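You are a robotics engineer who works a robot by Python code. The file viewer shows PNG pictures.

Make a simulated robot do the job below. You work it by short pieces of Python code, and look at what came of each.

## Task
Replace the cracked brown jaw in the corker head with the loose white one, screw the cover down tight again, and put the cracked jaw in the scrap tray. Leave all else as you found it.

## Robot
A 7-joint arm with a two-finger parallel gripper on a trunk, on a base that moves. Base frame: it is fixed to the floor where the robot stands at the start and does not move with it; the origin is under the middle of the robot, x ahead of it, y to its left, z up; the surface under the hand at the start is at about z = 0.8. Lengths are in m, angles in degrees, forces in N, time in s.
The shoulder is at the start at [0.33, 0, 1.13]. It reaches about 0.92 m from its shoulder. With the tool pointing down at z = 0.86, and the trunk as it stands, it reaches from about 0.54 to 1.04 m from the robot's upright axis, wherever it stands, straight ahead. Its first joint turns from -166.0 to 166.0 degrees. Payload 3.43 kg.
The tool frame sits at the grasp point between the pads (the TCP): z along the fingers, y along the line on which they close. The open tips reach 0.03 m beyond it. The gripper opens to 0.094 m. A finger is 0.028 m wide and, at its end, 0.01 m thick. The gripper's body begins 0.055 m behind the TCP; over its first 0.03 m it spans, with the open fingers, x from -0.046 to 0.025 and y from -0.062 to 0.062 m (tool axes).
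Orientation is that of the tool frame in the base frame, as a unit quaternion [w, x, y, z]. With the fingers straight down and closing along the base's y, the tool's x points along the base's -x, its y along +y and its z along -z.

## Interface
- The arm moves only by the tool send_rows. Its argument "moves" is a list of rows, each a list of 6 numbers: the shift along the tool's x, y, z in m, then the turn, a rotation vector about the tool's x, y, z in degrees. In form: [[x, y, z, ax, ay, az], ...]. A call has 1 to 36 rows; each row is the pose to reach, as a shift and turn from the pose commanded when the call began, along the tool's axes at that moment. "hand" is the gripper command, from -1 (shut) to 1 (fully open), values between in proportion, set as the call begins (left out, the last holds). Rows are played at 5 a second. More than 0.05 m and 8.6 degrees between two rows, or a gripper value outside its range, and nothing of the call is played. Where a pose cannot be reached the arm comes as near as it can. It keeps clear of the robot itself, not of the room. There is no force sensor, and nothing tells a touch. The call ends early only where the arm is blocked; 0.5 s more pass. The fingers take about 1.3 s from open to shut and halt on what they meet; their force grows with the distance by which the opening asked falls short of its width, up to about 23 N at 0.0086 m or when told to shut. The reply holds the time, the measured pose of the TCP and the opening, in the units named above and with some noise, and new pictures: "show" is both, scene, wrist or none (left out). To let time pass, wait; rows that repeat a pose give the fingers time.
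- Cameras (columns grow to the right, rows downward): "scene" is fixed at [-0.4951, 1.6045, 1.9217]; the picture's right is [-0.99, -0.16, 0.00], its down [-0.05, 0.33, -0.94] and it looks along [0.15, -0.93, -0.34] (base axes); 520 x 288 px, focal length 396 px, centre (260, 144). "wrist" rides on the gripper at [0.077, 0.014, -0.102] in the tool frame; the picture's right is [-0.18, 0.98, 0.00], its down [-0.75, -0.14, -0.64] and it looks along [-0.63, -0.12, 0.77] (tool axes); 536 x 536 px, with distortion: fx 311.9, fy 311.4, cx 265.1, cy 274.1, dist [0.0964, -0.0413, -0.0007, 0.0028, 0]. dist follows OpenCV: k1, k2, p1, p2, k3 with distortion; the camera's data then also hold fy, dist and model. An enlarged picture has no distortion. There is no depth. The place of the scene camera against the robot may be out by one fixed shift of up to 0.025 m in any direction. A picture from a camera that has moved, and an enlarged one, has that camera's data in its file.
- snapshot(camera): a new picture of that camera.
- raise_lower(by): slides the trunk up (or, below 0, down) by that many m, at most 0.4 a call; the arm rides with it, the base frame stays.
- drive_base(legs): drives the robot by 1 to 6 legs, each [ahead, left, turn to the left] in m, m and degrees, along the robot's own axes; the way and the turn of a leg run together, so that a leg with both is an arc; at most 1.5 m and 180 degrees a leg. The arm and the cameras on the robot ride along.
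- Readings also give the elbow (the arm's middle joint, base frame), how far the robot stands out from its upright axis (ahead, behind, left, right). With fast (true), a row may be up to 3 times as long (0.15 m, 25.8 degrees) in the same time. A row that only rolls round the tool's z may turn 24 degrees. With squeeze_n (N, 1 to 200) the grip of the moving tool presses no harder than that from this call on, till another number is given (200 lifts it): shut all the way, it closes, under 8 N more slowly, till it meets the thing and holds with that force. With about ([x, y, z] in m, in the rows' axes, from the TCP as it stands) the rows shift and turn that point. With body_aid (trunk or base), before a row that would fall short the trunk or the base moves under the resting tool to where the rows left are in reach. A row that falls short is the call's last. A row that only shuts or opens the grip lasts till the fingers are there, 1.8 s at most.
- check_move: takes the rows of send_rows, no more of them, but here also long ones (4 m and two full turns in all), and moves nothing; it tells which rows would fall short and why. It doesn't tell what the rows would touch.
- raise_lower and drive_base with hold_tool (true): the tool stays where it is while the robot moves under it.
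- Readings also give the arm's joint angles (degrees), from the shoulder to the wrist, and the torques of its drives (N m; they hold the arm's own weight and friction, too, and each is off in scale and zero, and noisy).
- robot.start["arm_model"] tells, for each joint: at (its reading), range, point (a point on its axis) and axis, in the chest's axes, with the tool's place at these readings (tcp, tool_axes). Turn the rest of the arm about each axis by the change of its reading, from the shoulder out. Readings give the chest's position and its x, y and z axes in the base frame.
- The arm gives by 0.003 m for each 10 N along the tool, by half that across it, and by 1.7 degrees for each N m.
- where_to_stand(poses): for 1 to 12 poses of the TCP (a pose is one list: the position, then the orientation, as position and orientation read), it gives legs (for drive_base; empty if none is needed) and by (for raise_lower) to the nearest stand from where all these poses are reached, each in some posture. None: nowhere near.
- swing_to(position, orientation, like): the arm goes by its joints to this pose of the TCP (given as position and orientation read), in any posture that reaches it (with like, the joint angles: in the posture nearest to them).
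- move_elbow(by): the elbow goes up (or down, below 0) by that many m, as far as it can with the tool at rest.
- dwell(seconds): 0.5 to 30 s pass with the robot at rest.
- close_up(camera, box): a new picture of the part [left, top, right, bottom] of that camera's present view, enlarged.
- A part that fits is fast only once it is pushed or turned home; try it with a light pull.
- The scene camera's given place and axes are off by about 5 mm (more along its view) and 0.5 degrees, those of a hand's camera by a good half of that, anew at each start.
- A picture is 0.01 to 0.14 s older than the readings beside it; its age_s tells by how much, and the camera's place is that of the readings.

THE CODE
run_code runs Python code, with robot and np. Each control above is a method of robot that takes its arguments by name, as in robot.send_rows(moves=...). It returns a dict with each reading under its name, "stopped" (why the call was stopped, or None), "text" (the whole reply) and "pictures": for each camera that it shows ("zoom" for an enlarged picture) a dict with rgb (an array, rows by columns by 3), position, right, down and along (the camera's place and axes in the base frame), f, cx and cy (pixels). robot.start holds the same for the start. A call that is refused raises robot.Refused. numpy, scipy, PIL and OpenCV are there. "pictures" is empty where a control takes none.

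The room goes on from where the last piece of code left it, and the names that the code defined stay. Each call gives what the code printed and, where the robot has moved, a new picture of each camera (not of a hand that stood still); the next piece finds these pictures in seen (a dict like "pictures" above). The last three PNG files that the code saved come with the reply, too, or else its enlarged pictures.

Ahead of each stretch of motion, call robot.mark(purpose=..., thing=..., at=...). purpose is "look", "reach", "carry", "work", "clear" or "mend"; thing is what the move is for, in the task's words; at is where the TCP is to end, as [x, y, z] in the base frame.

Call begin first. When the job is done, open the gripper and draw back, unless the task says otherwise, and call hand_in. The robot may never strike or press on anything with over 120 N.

Request:
begin()

```text
The code runs in /workdir/runs/start0.
clock: 0.0
position: [0.5915, -0.2791, 1.1154]
orientation: [0.0, 0.001, 1.0, 0.0]
opening: 0.0939
joint angles: [-4.4, 94.0, 62.3, 106.6, -102.8, -115.2, -106.0]
joint torques: [0.54, 18.46, -8.0, -2.21, -0.77, -0.12, -0.02]
elbow: [0.7018, -0.0034, 1.1745]
trunk travel left (down, up): [-0.325, 0.285]
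robot x, y, heading: [-0.001, -0.003, 0.2]
stands out: [0.766, 0.45, 0.29, 0.347]
chest position: [0.3307, -0.0014, 1.1299]
chest axes: [[1.0, 0.0, -0.0002], [0.0, 1.0, 0.0], [0.0002, 0.0, 1.0]]
at 0 s; pictures: scene, wrist
```

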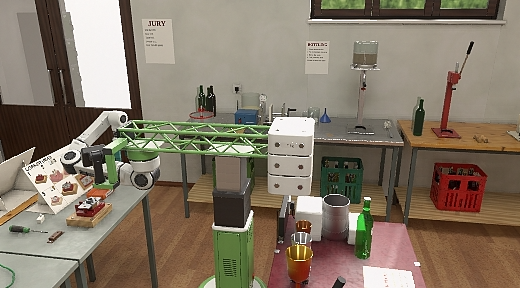

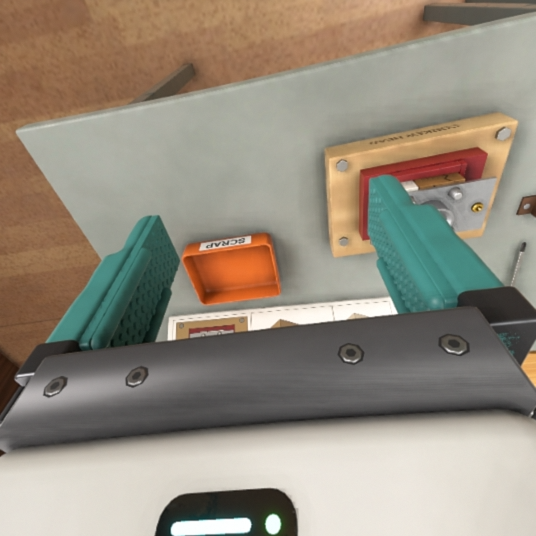

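```python
print(robot.start.keys())
print(robot.start['arm_model'])
for k,v in robot.start['pictures'].items():
    print(k,{a:b for a,b in v.items() if a!='rgb'})
r=robot.close_up(camera='scene',box=[0,130,160,260])
print(r['text'])
r=robot.close_up(camera='wrist',box=[310,90,536,316])
print(r['text'])
```

```text
dict_keys(['stopped', 'text', 'clock', 'position', 'orientation', 'opening', 'joint angles', 'joint torques', 'elbow', 'trunk travel left (down, up)', 'robot x, y, heading', 'stands out', 'chest position', 'chest axes', 'pictures', 'arm_model'])
{'at': [-4.43, 94.05, 62.26, 106.57, -102.8, -115.16, -106.05], 'range': [[-164.0, 164.0], [-66.0, 124.0], [-147.0, 147.0], [2.0, 147.0], [-164.0, 164.0], [-115.0, 115.0], [-172.0, 172.0]], 'point': [[-0.0003, 0.0, 0.1003], [-0.0002, 0.0, 0.0003], [0.1105, 0.0086, 0.0082], [0.3701, -0.0046, 0.044], [0.3799, -0.1029, 0.0962], [0.262, -0.2797, 0.1913], [0.262, -0.2797, 0.1213]], 'axis': [[0.0002, 0.0, -1.0], [0.0773, -0.997, 0.0], [0.9945, 0.0771, 0.0708], [0.0985, -0.4592, -0.8828], [-0.2496, -0.8702, 0.4248], [-0.9612, 0.2758, 0.0002], [-0.0001, 0.0005, -1.0]], 'slides': [False, False, False, False, False, False, False], 'tcp': [0.262, -0.2796, -0.0137], 'tool_axes': [[-1.0, -0.0007, 0.0001], [-0.0007, 1.0, 0.0005], [-0.0001, 0.0005, -1.0]]}
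scene {'position': array([-0.4951,  1.6045,  1.9217]), 'right': array([-0.9873, -0.1586,  0.    ]), 'down': array([-0.0538,  0.3347, -0.9408]), 'along': array([ 0.1492, -0.9289, -0.339 ]), 'f': 395.6, 'cx': 260.0, 'cy': 144.0, 'age_s': 0.051}
wrist {'position': array([ 0.5159, -0.2653,  1.2177]), 'right': array([0.1836, 0.983 , 0.0013]), 'down': array([ 0.7545, -0.1418,  0.6408]), 'along': array([ 0.63  , -0.1167, -0.7678]), 'f': 311.9, 'cx': 265.1, 'cy': 274.1, 'fy': 311.4, 'dist': array([ 0.0964, -0.0413, -0.0007,  0.0028,  0.    ]), 'model': 'radial', 'age_s': 0.023}
2.22 times; it has an f, cx and cy of its own
2.43 times; it has an f, cx and cy of its own
at 0 s; pictures: 002_zoom.png, 003_zoom.png
```

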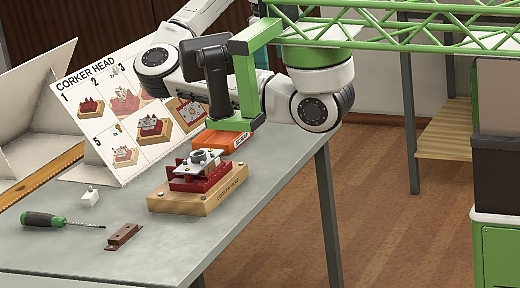

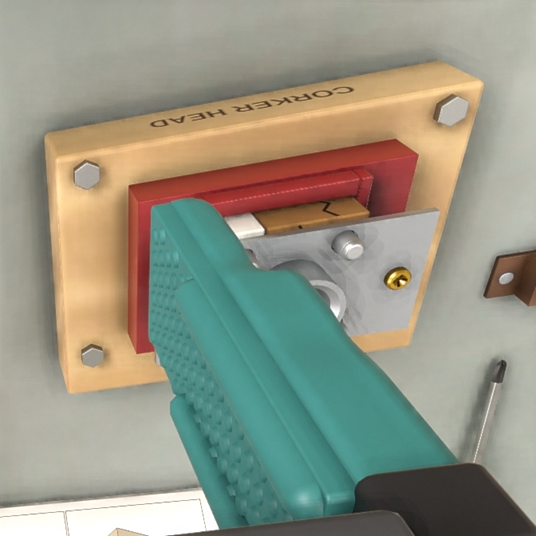

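```python
from PIL import Image
import cv2
def save(p,name,scale=1):
    im=Image.fromarray(p['rgb'] if isinstance(p,dict) else p)
    if scale!=1: im=im.resize((int(im.width*scale),int(im.height*scale)),Image.LANCZOS)
    im.save(name)
Z={}
Z['man']=robot.close_up(camera='scene',box=[15,145,102,215])['pictures']['zoom']
Z['head']=robot.close_up(camera='scene',box=[45,185,132,233])['pictures']['zoom']
Z['tools']=robot.close_up(camera='scene',box=[0,205,87,253])['pictures']['zoom']
for k in Z: save(Z[k],k+'.png',2); print(Z[k]['rgb'].shape,Z[k]['f'])
```

```text
(288, 520, 3) 1627.8
(288, 520, 3) 2364.7
(288, 520, 3) 2364.7
at 0 s; pictures: man.png, head.png, tools.png
```

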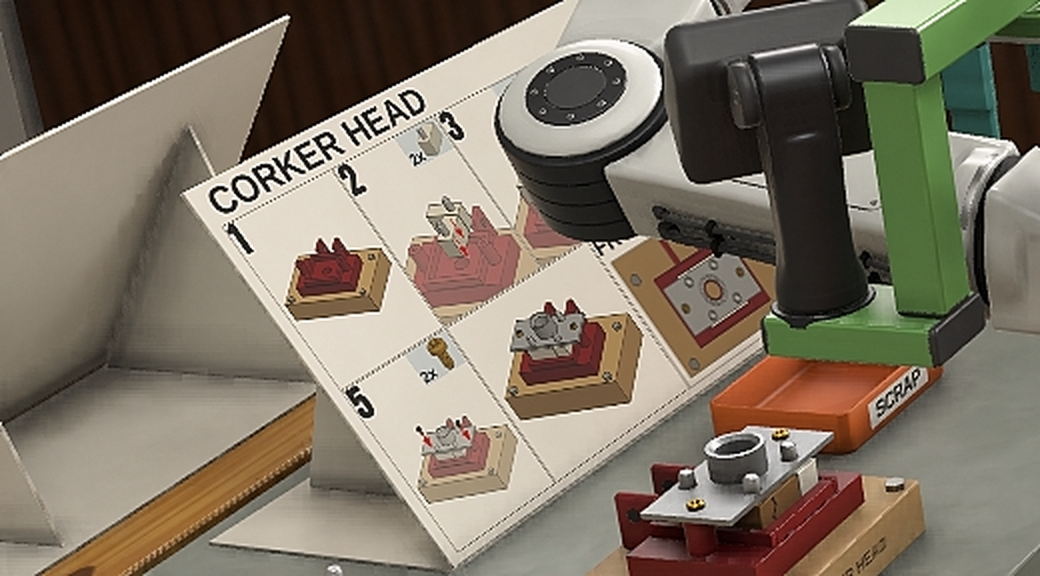

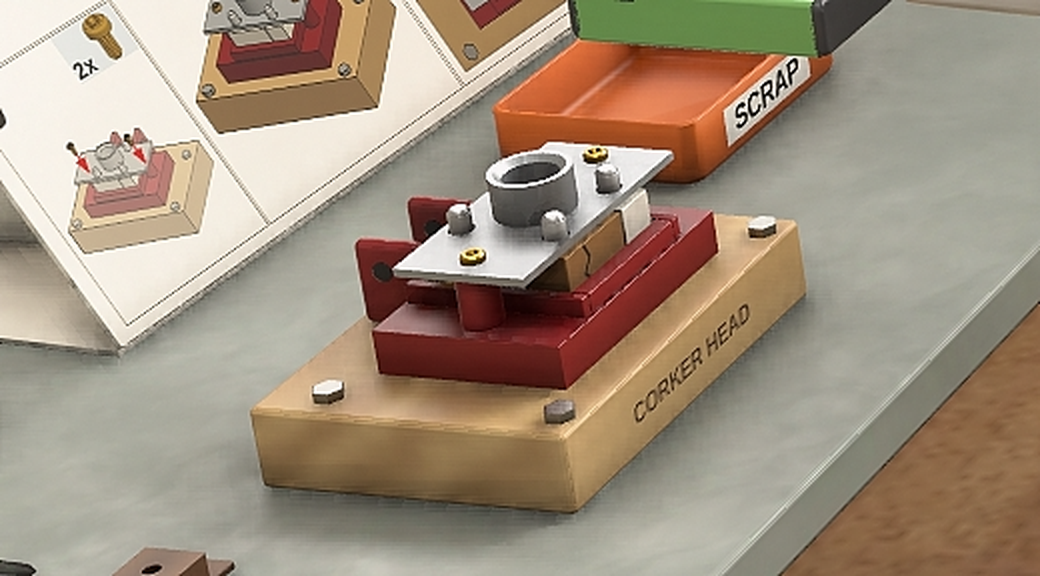

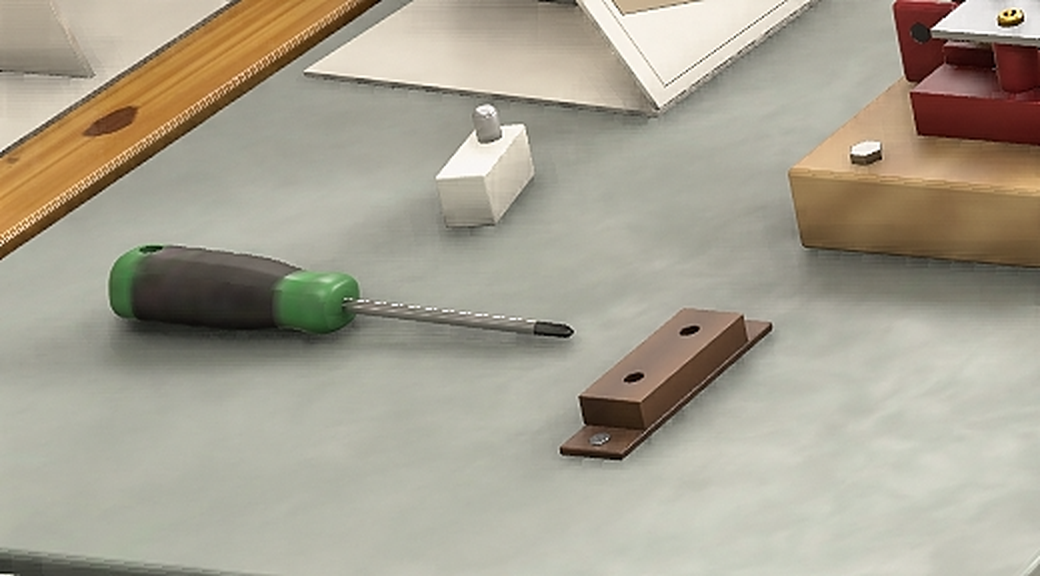

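```python
from scipy.spatial.transform import Rotation as Rot
np.set_printoptions(precision=4,suppress=True,linewidth=150)
def ray(p,u,v):
    if 'dist' in p and p.get('dist') is not None and np.any(p['dist']):
        K=np.array([[p['f'],0,p['cx']],[0,p.get('fy',p['f']),p['cy']],[0,0,1]])
        x,y=cv2.undistortPointsIter(np.array([[[u,v]]],float),K,np.array(p['dist']),None,None,(3,100,1e-9)).ravel()
    else:
        x=(u-p['cx'])/p['f']; y=(v-p['cy'])/p.get('fy',p['f'])
    d=x*np.array(p['right'])+y*np.array(p['down'])+np.array(p['along'])
    return np.array(p['position']),d/np.linalg.norm(d)
def onz(p,u,v,z):
    o,d=ray(p,u,v); return o+d*(z-o[2])/d[2]
def proj(p,X):
    X=np.atleast_2d(X)-np.array(p['position'])
    c=np.stack([X@p['right'],X@p['down'],X@p['along']],1)
    if 'dist' in p and p.get('dist') is not None and np.any(p['dist']):
        K=np.array([[p['f'],0,p['cx']],[0,p.get('fy',p['f']),p['cy']],[0,0,1]])
        return cv2.projectPoints(c,np.zeros(3),np.zeros(3),K,np.array(p['dist']))[0].reshape(-1,2)
    return np.stack([p['cx']+p['f']*c[:,0]/c[:,2],p['cy']+p.get('fy',p['f'])*c[:,1]/c[:,2]],1)
def tri(obs):
    A=np.zeros((3,3));b=np.zeros(3);rs=[]
    for p,u,v in obs:
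        o,d=ray(p,u,v);M=np.eye(3)-np.outer(d,d);A+=M;b+=M@o;rs.append((o,M))
    X=np.linalg.solve(A,b)
    return X,[round(float(np.linalg.norm(M@(X-o))),4) for o,M in rs]
W0=robot.close_up(camera='wrist',box=[310,90,536,316])['pictures']['zoom']
print({a:b for a,b in W0.items() if a!='rgb'})
H=Z['head'];T=Z['tools']
print('screw near',tri([(H,472/2,256/2),(W0,398,278)]))
print('bolt',tri([(H,560/2,408/2),(W0,452,110)]))
print('bolt',tri([(H,762/2,224/2),(W0,86,175)]))
print('corner',tri([(H,568/2,438/2),(W0,484,84)]))
print('tip',tri([(T,574/2,331/2),(W0,503,360)]))
print('holder nail',tri([(T,600/2,439/2),(W0,506,279)]))
for n,(u,v) in dict(jaw=(468,226),hend=(110,300),tip=(574,331),h1=(634,377),h2=(690,330),nail=(600,439),man=(656,112)).items():
    print(n,onz(T,u/2,v/2,0.8))
a=robot.close_up(camera='wrist',box=[160,210,300,350])['pictures']['zoom']
b=robot.close_up(camera='wrist',box=[400,150,490,240])['pictures']['zoom']
c=robot.close_up(camera='scene',box=[72,193,112,221])['pictures']['zoom']
```

```text
{'position': array([ 0.5159, -0.2653,  1.2177]), 'right': array([0.1836, 0.983 , 0.0013]), 'down': array([ 0.7545, -0.1418,  0.6408]), 'along': array([ 0.63  , -0.1167, -0.7678]), 'f': 757.3, 'cx': -96.8, 'cy': 434.4, 'age_s': 0.023}
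screw near (array([ 0.7158, -0.0763,  0.9076]), [0.0042, 0.0042])
bolt (array([ 0.6625, -0.041 ,  0.8567]), [0.0057, 0.0057])
bolt (array([ 0.6602, -0.2063,  0.8586]), [0.0068, 0.0068])
corner (array([ 0.6535, -0.0275,  0.8513]), [0.0075, 0.0075])
tip (array([0.8484, 0.0573, 0.8182]), [0.004, 0.004])
holder nail (array([0.8239, 0.0776, 0.7764]), [0.0023, 0.0023])
jaw [ 0.9675 -0.035   0.8   ]
hend [1.0804 0.045  0.8   ]
tip [0.8643 0.0352 0.8   ]
h1 [0.8159 0.0634 0.8   ]
h2 [0.8154 0.0266 0.8   ]
nail [0.8001 0.1076 0.8   ]
man [ 0.9489 -0.1403  0.8   ]
at 0 s; pictures: 008_zoom.png, 009_zoom.png, 010_zoom.png
```

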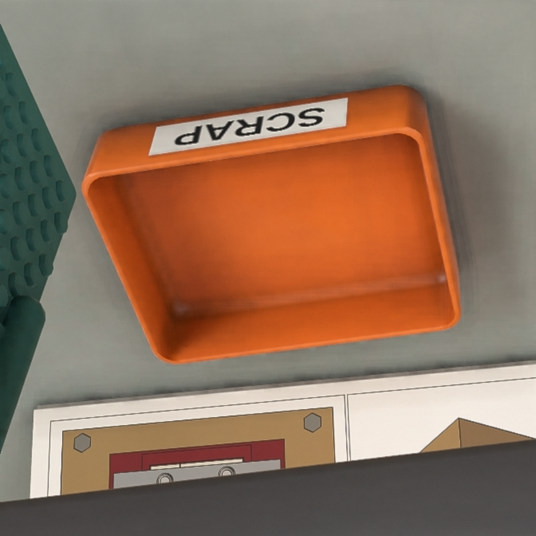

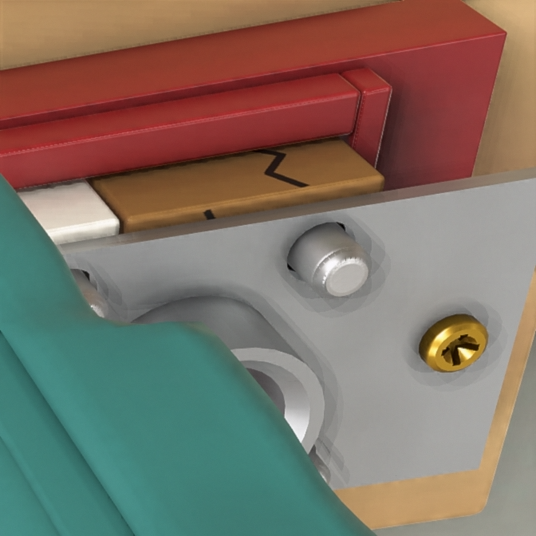

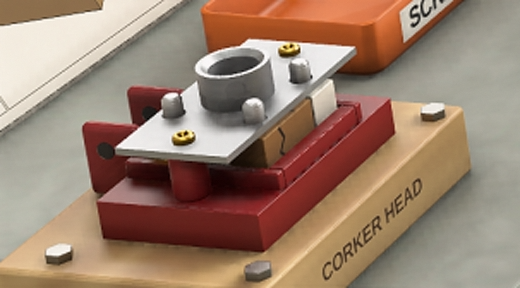

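```python
for i in range(4):
    r=robot.snapshot(camera='wrist')
    print({k:v for k,v in r.items() if k not in('pictures',)}, r['pictures']['wrist']['position'],r['pictures']['wrist']['along'])
print(robot.check_move(moves=[[-0.13,0.14,0.055,0,0,0],[-0.44,0.34,0.29,0,0,0]])['text'])
print(robot.where_to_stand(poses=[[1.05,0.06,0.825,0,0,1,0],[0.72,-0.08,1.07,0,0,1,0],[0.72,-0.18,1.07,0,0,1,0],[0.72,-0.12,0.9,0,0,1,0],[0.83,-0.37,0.86,0,0,1,0]]))
S0=robot.start['pictures']['scene'];Wst=robot.start['pictures']['wrist']
save(S0,'s.png',3)
```

```text
{'stopped': None, 'text': 'taken', 'taken': ''} [ 0.5159 -0.2653  1.2177] [ 0.63   -0.1167 -0.7678]
{'stopped': None, 'text': 'taken', 'taken': ''} [ 0.5159 -0.2653  1.2177] [ 0.63   -0.1167 -0.7678]
{'stopped': None, 'text': 'taken', 'taken': ''} [ 0.5159 -0.2653  1.2177] [ 0.63   -0.1167 -0.7678]
{'stopped': None, 'text': 'taken', 'taken': ''} [ 0.5159 -0.2653  1.2177] [ 0.63   -0.1167 -0.7678]
would fall short: row 2 (row 2: joint 4 at its end (1 is at the shoulder); short by 0.009 m and 0.0 degrees; another posture of the arm reaches the last pose; with body_aid the robot looks for a place from which the rows are in reach)
{'stopped': None, 'text': 'legs: [[0.15, 0.0, 0.0]]\nby: 0.0', 'legs': [[0.15, 0.0, 0.0]], 'by': 0.0, 'pictures': {}}
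at 0 s; pictures: scene, wrist, s.png
```

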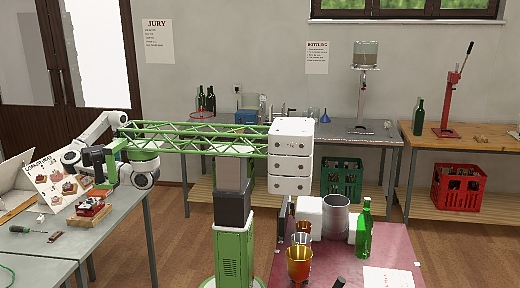

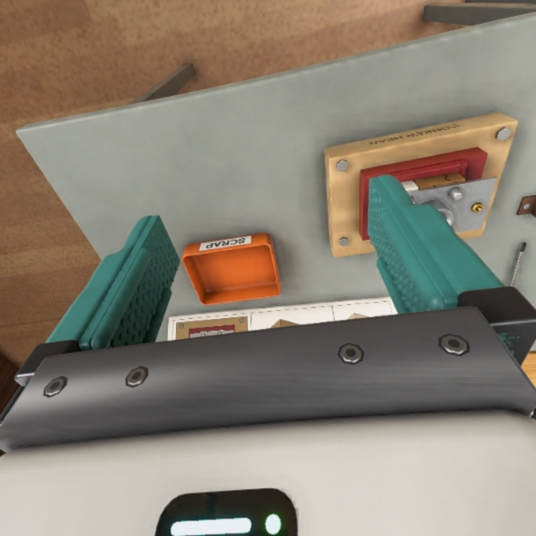

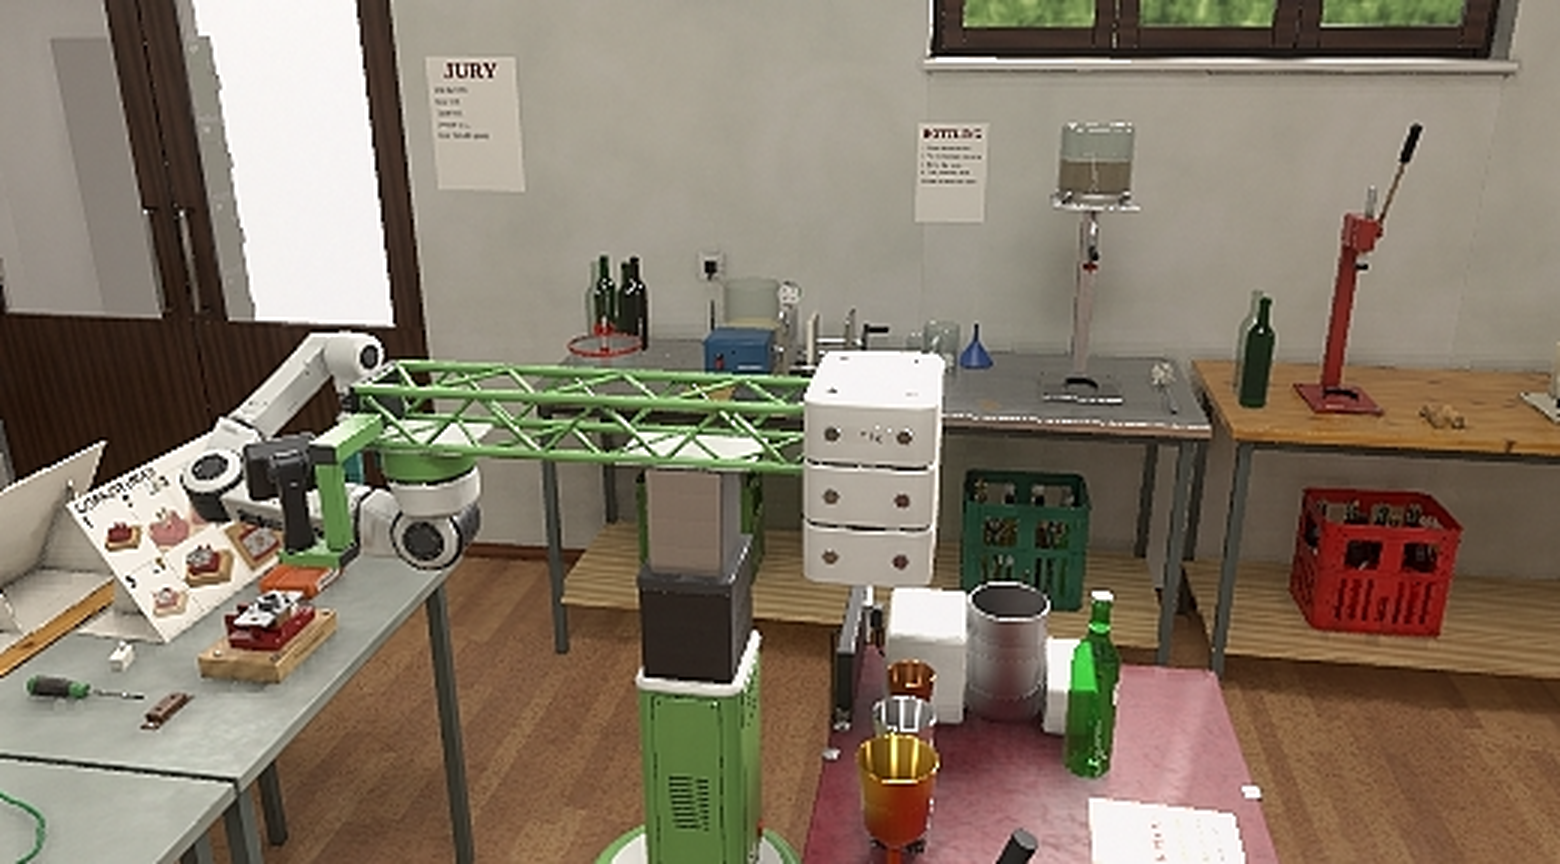

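```python
def q2R(q): return Rot.from_quat([q[1],q[2],q[3],q[0]]).as_matrix()
def R2q(R):
    x,y,z,w=Rot.from_matrix(R).as_quat(); return [float(w),float(x),float(y),float(z)]
def brief(r):
    for k in ('stopped','clock','position','orientation','opening','joint angles','joint torques','elbow','chest position'):
        if k in r: print(k,':',r[k],end=' | ')
    print()
robot.mark(purpose='reach',thing='screwdriver',at=[1.03,0.06,0.82])
r=robot.drive_base(legs=[[0.10,0,0]]); print(r['text'])
r=robot.raise_lower(by=0.14,hold_tool=True); print(r['text'])
last=r
W1=robot.snapshot(camera='wrist')['pictures']['wrist']
```

```text
clock: 1.6
position: [0.6935, -0.279, 1.1157]
orientation: [-0.001, 0.001, 1.0, 0.0]
opening: 0.0939
joint angles: [-4.4, 94.0, 62.3, 106.6, -102.8, -115.2, -106.1]
joint torques: [0.24, 19.43, -8.23, -2.33, -0.79, -0.28, -0.04]
elbow: [0.7994, -0.0047, 1.1747]
trunk travel left (down, up): [-0.325, 0.285]
robot x, y, heading: [0.1022, 0.0052, 0.2]
stands out: [0.766, 0.45, 0.29, 0.347]
chest position: [0.43, -0.0004, 1.1299]
chest axes: [[1.0, 0.0, -0.0003], [0.0, 1.0, 0.0], [0.0003, 0.0, 1.0]]
clock: 4.2
position: [0.6923, -0.2792, 1.1144]
orientation: [0.0, 0.001, 1.0, 0.0]
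opening: 0.0939
joint angles: [-8.2, 81.5, 74.8, 114.6, -88.4, -107.3, -105.1]
joint torques: [0.52, 17.13, -8.54, -0.44, -0.84, -0.11, 0.22]
elbow: [0.8014, 0.016, 1.227]
trunk travel left (down, up): [-0.465, 0.145]
robot x, y, heading: [0.1018, 0.0052, 0.2]
stands out: [0.765, 0.45, 0.29, 0.343]
chest position: [0.4308, -0.0009, 1.2692]
chest axes: [[1.0, 0.0, -0.0002], [0.0, 1.0, 0.0], [0.0002, 0.0, 1.0]]
at 4 s; pictures: scene, wrist
```

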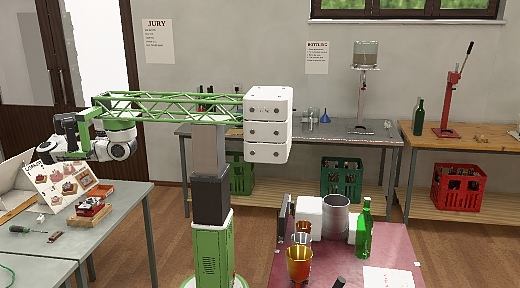

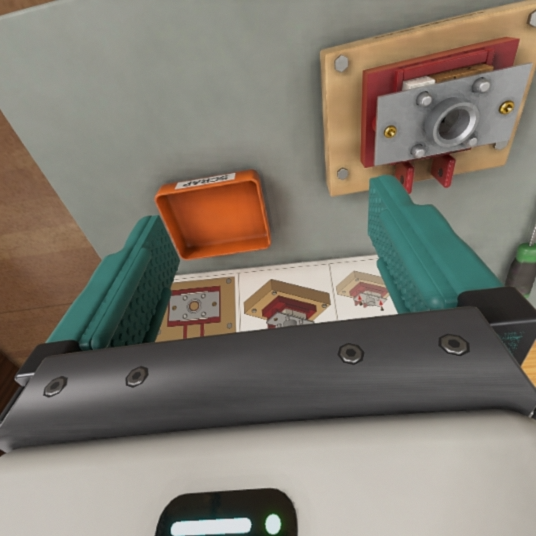

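```python
def zoom(cam,box,name=None,scale=1):
    p=robot.close_up(camera=cam,box=[int(round(b)) for b in box])['pictures']['zoom']
    if name: save(p,name,scale)
    return p
M1=zoom('scene',[20,150,107,198],'m1.png',2.5)
W1z=zoom('wrist',[310,0,536,226],'w1.png',2)
M2=zoom('wrist',[160,230,400,350],'m2.png',2)
```

```text
at 4 s; pictures: m1.png, w1.png, m2.png
```

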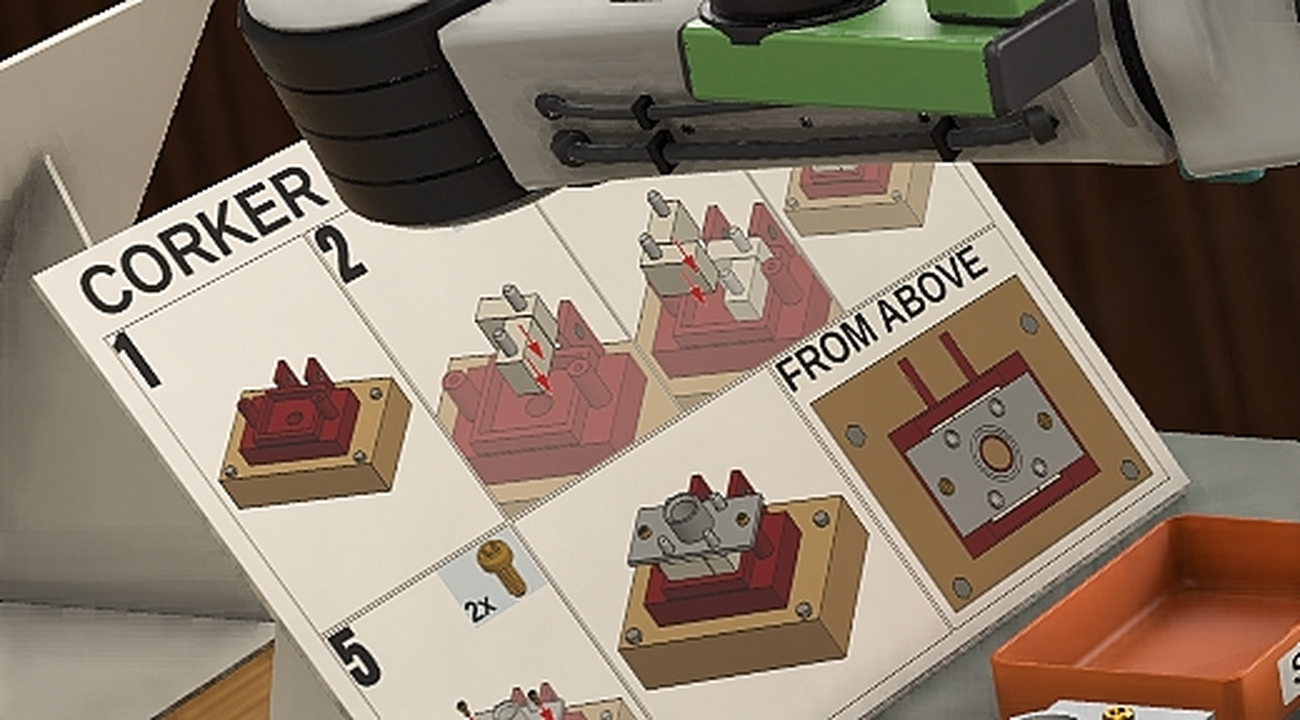

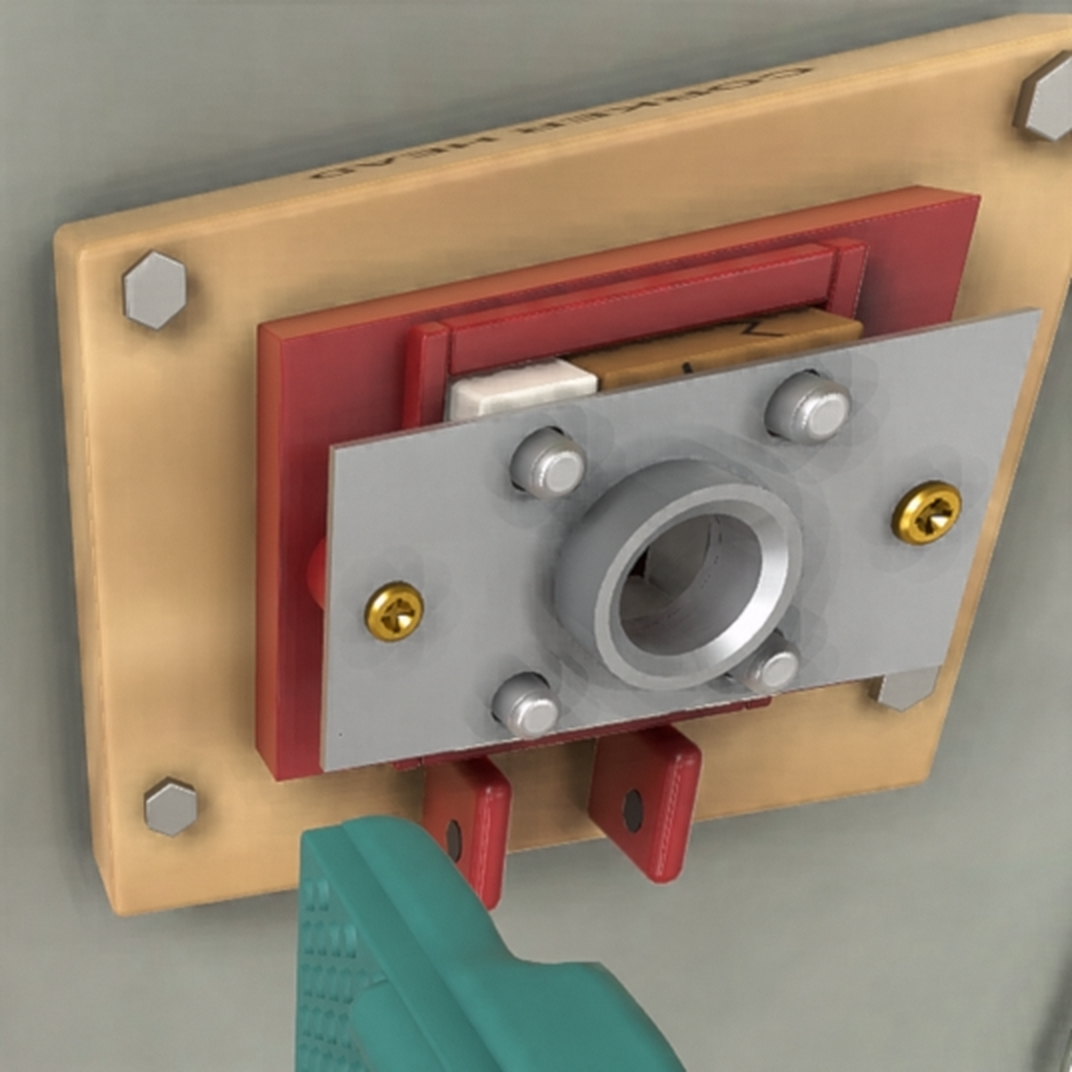

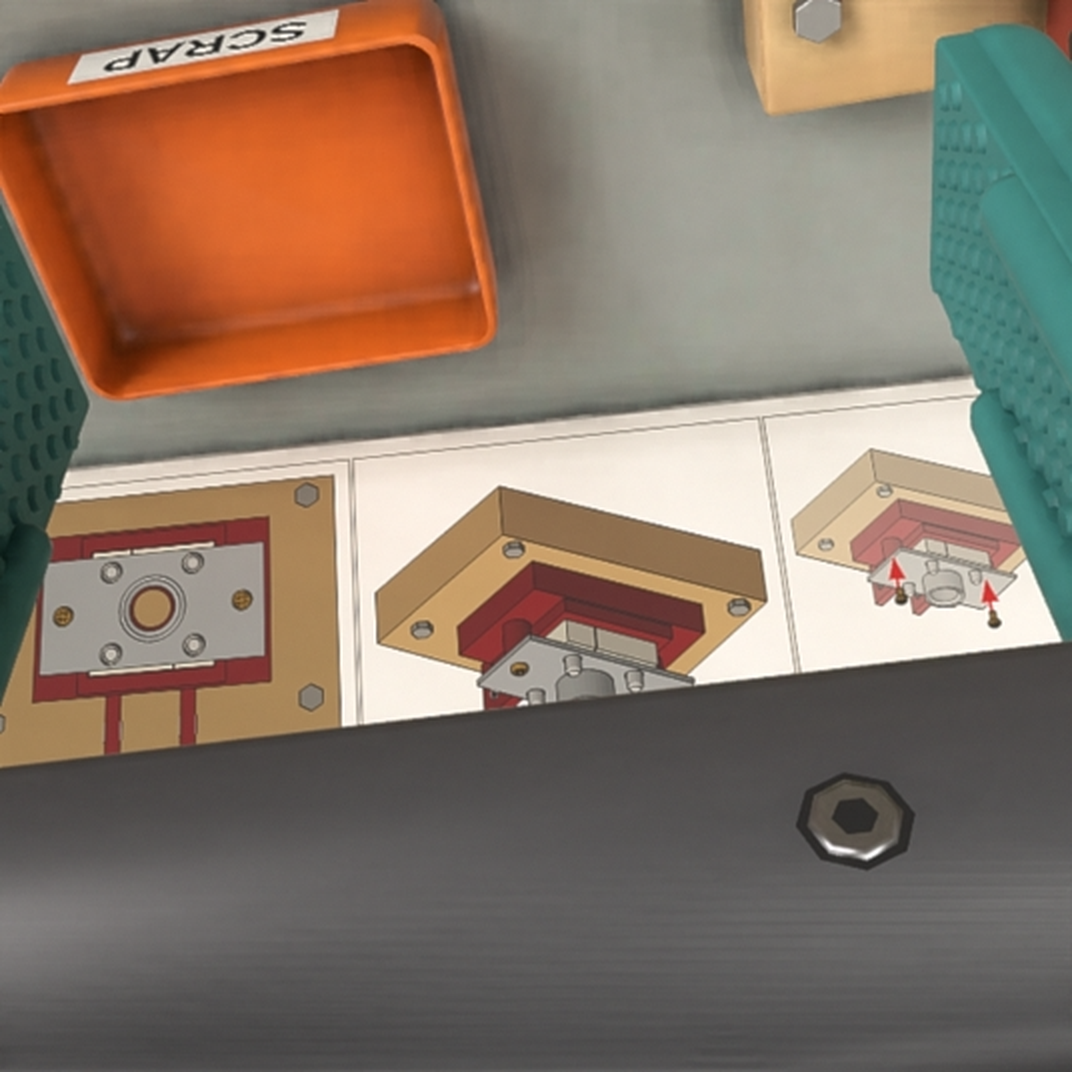

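```python
LOG=[]
class St: pass
C=St(); C.p=np.array([0.6927,-0.2791,1.1148]); C.R=q2R([0,0.0007,1,0]); C.last=last
DOWN=q2R([0,0,1,0])
def Rz(a): return Rot.from_euler('z',a,degrees=True).as_matrix()
def Ry(a): return Rot.from_euler('y',a,degrees=True).as_matrix()
def Rx(a): return Rot.from_euler('x',a,degrees=True).as_matrix()
def rows_of(poses):
    return [[float(x) for x in list(C.R.T@(p-C.p))+list(np.degrees(Rot.from_matrix(C.R.T@R).as_rotvec()))] for p,R in poses]
def play(poses,show='none',**kw):
    r=robot.send_rows(moves=rows_of(poses),show=show,**kw)
    C.last=r
    if r['stopped']:
        print('STOPPED',r['text'])
        C.p=np.array(r['position']);C.R=q2R(r['orientation'])
    else:
        C.p,C.R=np.array(poses[-1][0],float),poses[-1][1]
    LOG.append((C.p.copy(),C.R.copy(),{k:v for k,v in r.items() if k!='pictures'}))
    return r
def path(way,v=0.04,w=7.5,ease=True,start=None):
    # way: list of (p,R); returns poses, v m/row, w deg/row at most
    pts=[start or (C.p,C.R)]+[(np.array(p,float),R) for p,R in way]
    L=[]
    for (a,Ra),(b,Rb) in zip(pts[:-1],pts[1:]):
        L.append(max(np.linalg.norm(b-a)/v,np.degrees(Rot.from_matrix(Ra.T@Rb).magnitude())/w,1e-6))
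    S=np.r_[0,np.cumsum(L)];tot=S[-1]
    if ease and tot>1.5:
        n=int(np.ceil(tot))+1
        wts=np.ones(n);wts[0]=0.5;wts[-1]=0.5
    else:
        n=max(1,int(np.ceil(tot-1e-6)));wts=np.ones(n)
    s=np.cumsum(wts)/wts.sum()*tot
    out=[]
    for x in s:
        i=min(max(np.searchsorted(S,x-1e-9)-1,0),len(L)-1);t=(x-S[i])/L[i]
        (a,Ra),(b,Rb)=pts[i],pts[i+1]
        out.append((a+(b-a)*t,Ra@Rot.from_rotvec(Rot.from_matrix(Ra.T@Rb).as_rotvec()*t).as_matrix()))
    return out
def go(way,v=0.04,w=7.5,**kw):
    ps=path(way,v,w)
    r=None
    while ps:
        r=play(ps[:36],**kw);ps=ps[36:]
        if r['stopped']:break
    return r
def state(r=None):
    r=r or C.last
    e=np.array(r['position'])-C.p; er=np.degrees(Rot.from_matrix(q2R(r['orientation'])@C.R.T).as_rotvec())
    print('t',r['clock'],'cmd',C.p,'err mm',np.round(e*1000,1),'deg',np.round(er,2),'open',r['opening'],'\n  q',r['joint angles'],'tau',r['joint torques'],'elbow',r['elbow'],'chest z',r['chest position'][2])
def snap(cam='wrist'): return robot.snapshot(camera=cam)['pictures'][cam]
def zoomat(cam,X,half,name=None,scale=1,full=None):
    f=full or snap(cam)
    u,v=proj(f,X)[0]
    Wd,Ht=f['rgb'].shape[1],f['rgb'].shape[0]
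    hh=half*Ht/Wd
    u=min(max(u,half),Wd-half);v=min(max(v,hh),Ht-hh)
    return zoom(cam,[u-half,v-hh,u+half,v+hh],name,scale)
print('screw A',tri([(W0,398,278),(W1z,930/2,512/2)]))
print('bolt',tri([(W0,86,175),(W1z,155/2,291/2)]),tri([(W0,92,356),(W1z,171/2,809/2)]))
print('pin',tri([(W0,353,250),(W1z,825/2,413/2)]))
robot.mark(purpose='reach',thing='screwdriver',at=[1.03,0.06,0.82])
r=go([([0.755,-0.135,1.05],DOWN)]);state()
W2=snap(); W2z=zoomat('wrist',[0.73,-0.125,0.89],95,'w2.png',2,W2)
```

```text
screw A (array([ 0.7282, -0.0674,  0.8961]), [0.0005, 0.0005])
bolt (array([ 0.6735, -0.2017,  0.8436]), [0.0005, 0.0005]) (array([ 0.7843, -0.2016,  0.8432]), [0.0005, 0.0005])
pin (array([ 0.7049, -0.095 ,  0.9033]), [0.0005, 0.0005])
t 5.9 cmd [ 0.755 -0.135  1.05 ] err mm [ 0.1 -1.1  0.2] deg [ 0.    0.11 -0.11] open 0.0939 
  q [-37.2, 84.2, 88.2, 121.3, -86.0, -94.5, -83.9] tau [0.63, 17.3, -8.5, 0.38, -0.82, -0.4, -0.01] elbow [0.7469, 0.1935, 1.2341] chest z 1.2693
at 6 s; pictures: scene, wrist, w2.png
```

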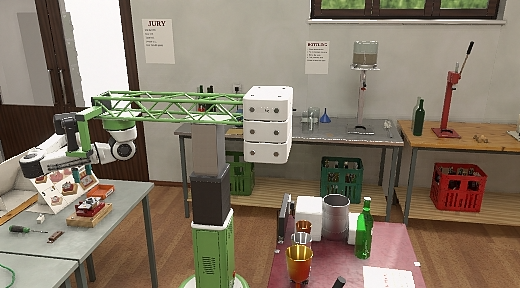

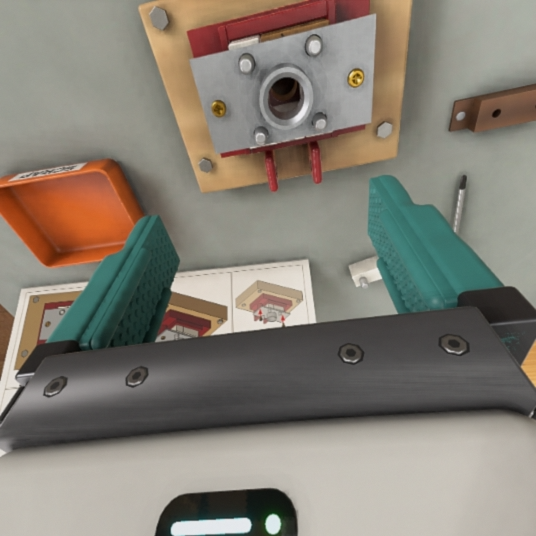

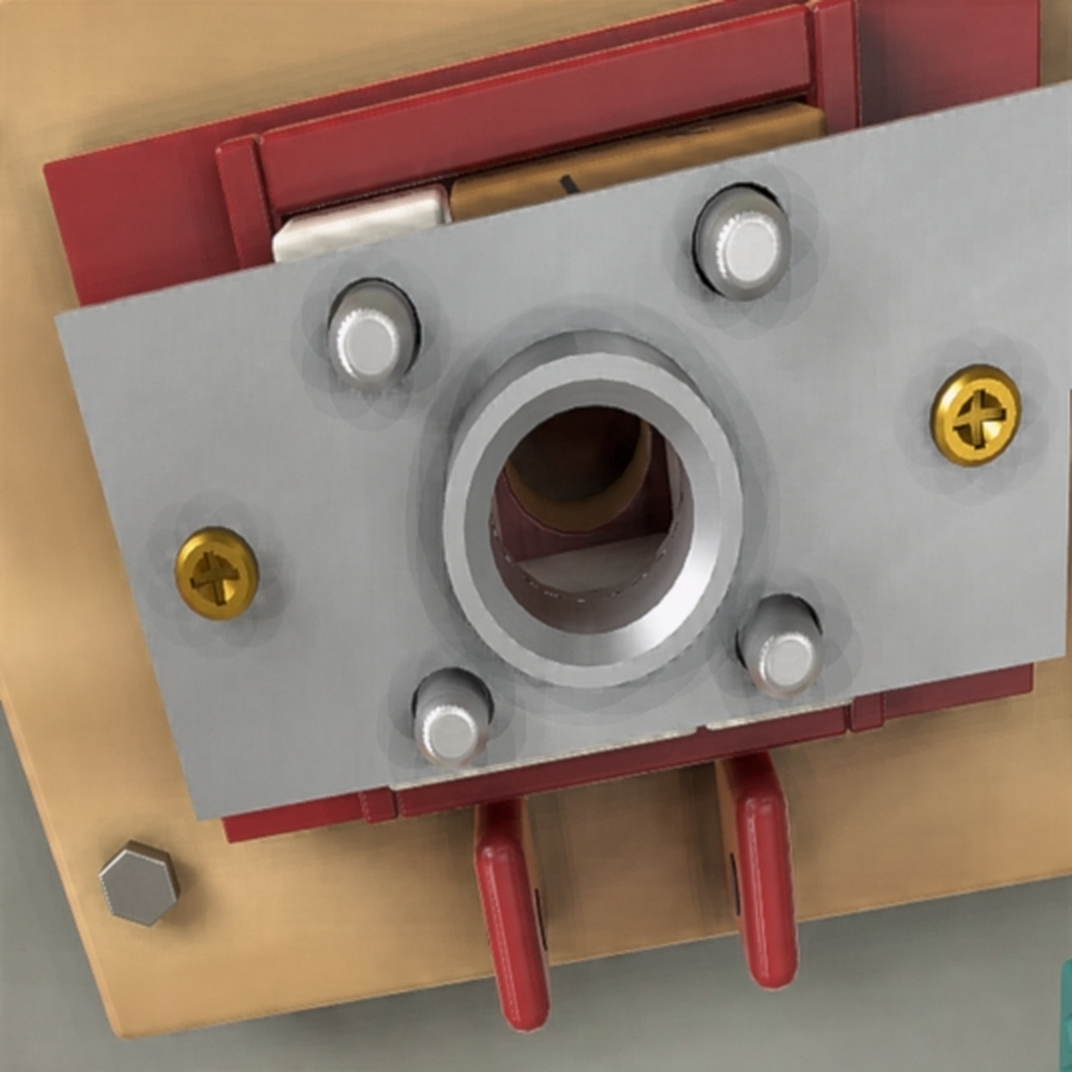

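```python
def grid(ims,name,cols=2,scale=1):
    ims=[(i['rgb'] if isinstance(i,dict) else i) for i in ims]
    h=max(i.shape[0] for i in ims);w=max(i.shape[1] for i in ims)
    rows=(len(ims)+cols-1)//cols
    G=np.zeros((rows*h,cols*w,3),np.uint8)
    for k,i in enumerate(ims): G[(k//cols)*h:(k//cols)*h+i.shape[0],(k%cols)*w:(k%cols)*w+i.shape[1]]=i
    save(G,name,scale)
sA=zoom('wrist',[336,57,376,97]);sB=zoom('wrist',[199,88,239,128]);tp=zoom('wrist',[438,165,488,215]);hd=zoom('wrist',[440,60,536,156])
grid([sA,sB,tp,hd],'g.png')
print(sA['f'],sB['f'])
pts=dict(scrA=((930,512),(977,417)),scrB=((396,614),(216,576)),pin1=((825,413),(746,250)),pin2=((561,468),(366,345)),pin3=((538,716),(448,735)),pin4=((779,666),(786,659)),
 c1=((329,447),(55,316)),c2=((324,771),(199,821)),bolt=((171,809),(138,887)),red=((277,338),(44,165)),red2=((278,781),(228,842)),wood=((119,917),(121,1039)))
PT={}
for k,(a,b) in pts.items():
    PT[k],e=tri([(W1z,a[0]/2,a[1]/2),(W2z,b[0]/2,b[1]/2)]);print(k,PT[k],e)
```

```text
4286.6 4261.0
scrA [ 0.7267 -0.0701  0.8995] [0.0002, 0.0002]
scrB [ 0.7271 -0.1672  0.8988] [0.0004, 0.0004]
pin1 [ 0.7037 -0.0972  0.9067] [0.0002, 0.0002]
pin2 [ 0.7047 -0.1417  0.9059] [0.0, 0.0]
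pin3 [ 0.7495 -0.1408  0.9067] [0.0002, 0.0002]
pin4 [ 0.748  -0.096   0.9071] [0.0001, 0.0001]
c1 [ 0.6964 -0.1795  0.893 ] [0.0003, 0.0003]
c2 [ 0.7581 -0.179   0.895 ] [0.0003, 0.0003]
bolt [ 0.7818 -0.2028  0.8477] [0.0003, 0.0003]
red [ 0.6826 -0.182   0.8625] [0.0003, 0.0003]
red2 [ 0.7712 -0.1816  0.8664] [0.0004, 0.0004]
wood [ 0.8109 -0.2161  0.8424] [0.0005, 0.0005]
at 6 s; pictures: g.png
```

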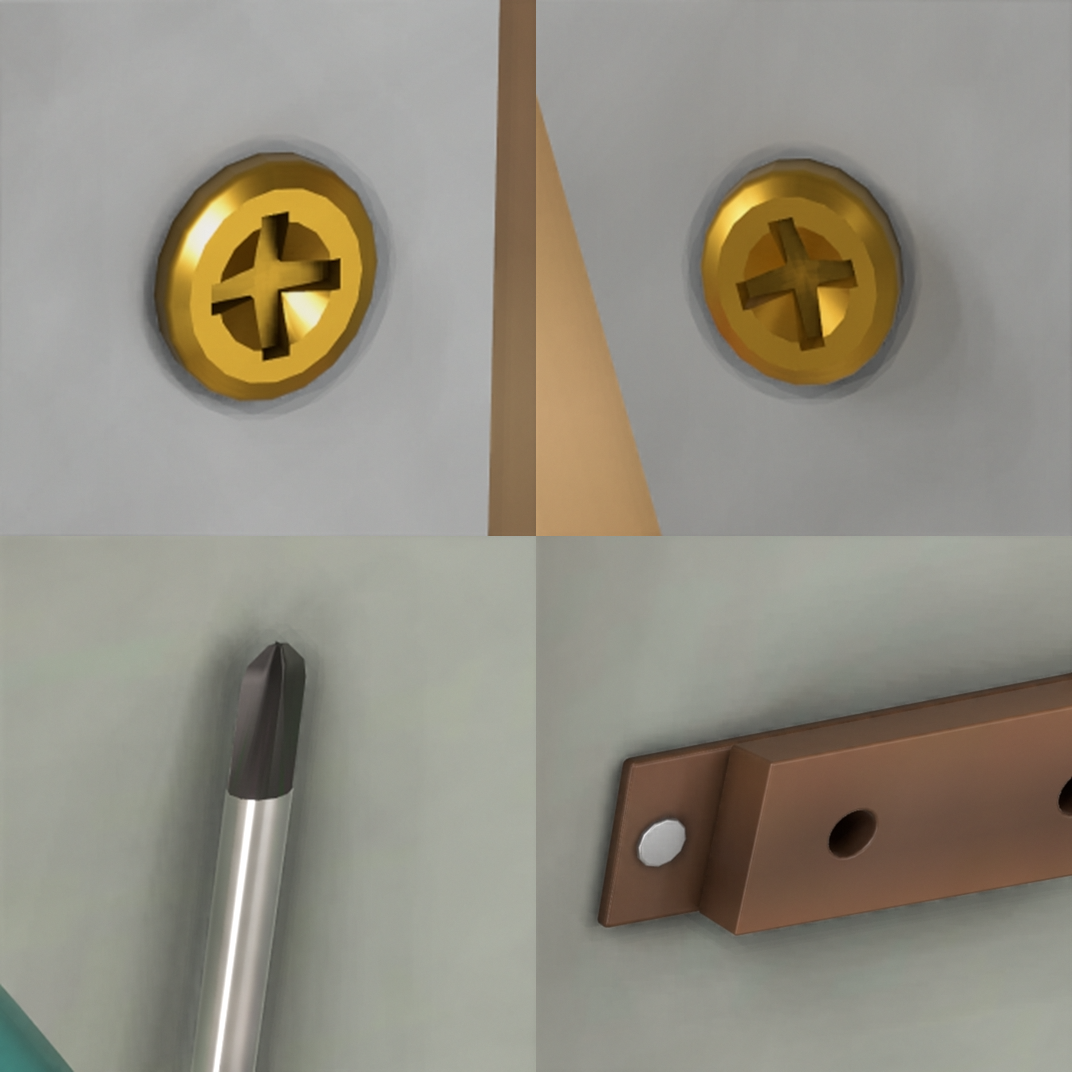

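```python
W2t=zoom('wrist',[330,90,536,296])
r=go([([0.87,0.035,0.99],DOWN)]);state()
W3=snap()
W3a=zoom('wrist',[180,0,380,200],'a.png',2)
W3b=zoom('wrist',[130,130,390,390],'b.png',2)
save(W2t,'c.png',2)
```

```text
t 7.9 cmd [0.87  0.035 0.99 ] err mm [-1.4  1.5  1.9] deg [ 0.    0.11 -0.11] open 0.0939 
  q [-57.7, 82.1, 94.1, 102.6, -81.5, -87.8, -45.4] tau [1.35, 19.4, -9.83, 0.49, -0.75, -0.28, -0.08] elbow [0.6574, 0.289, 1.2157] chest z 1.2694
at 8 s; pictures: scene, wrist, a.png, b.png, c.png
```

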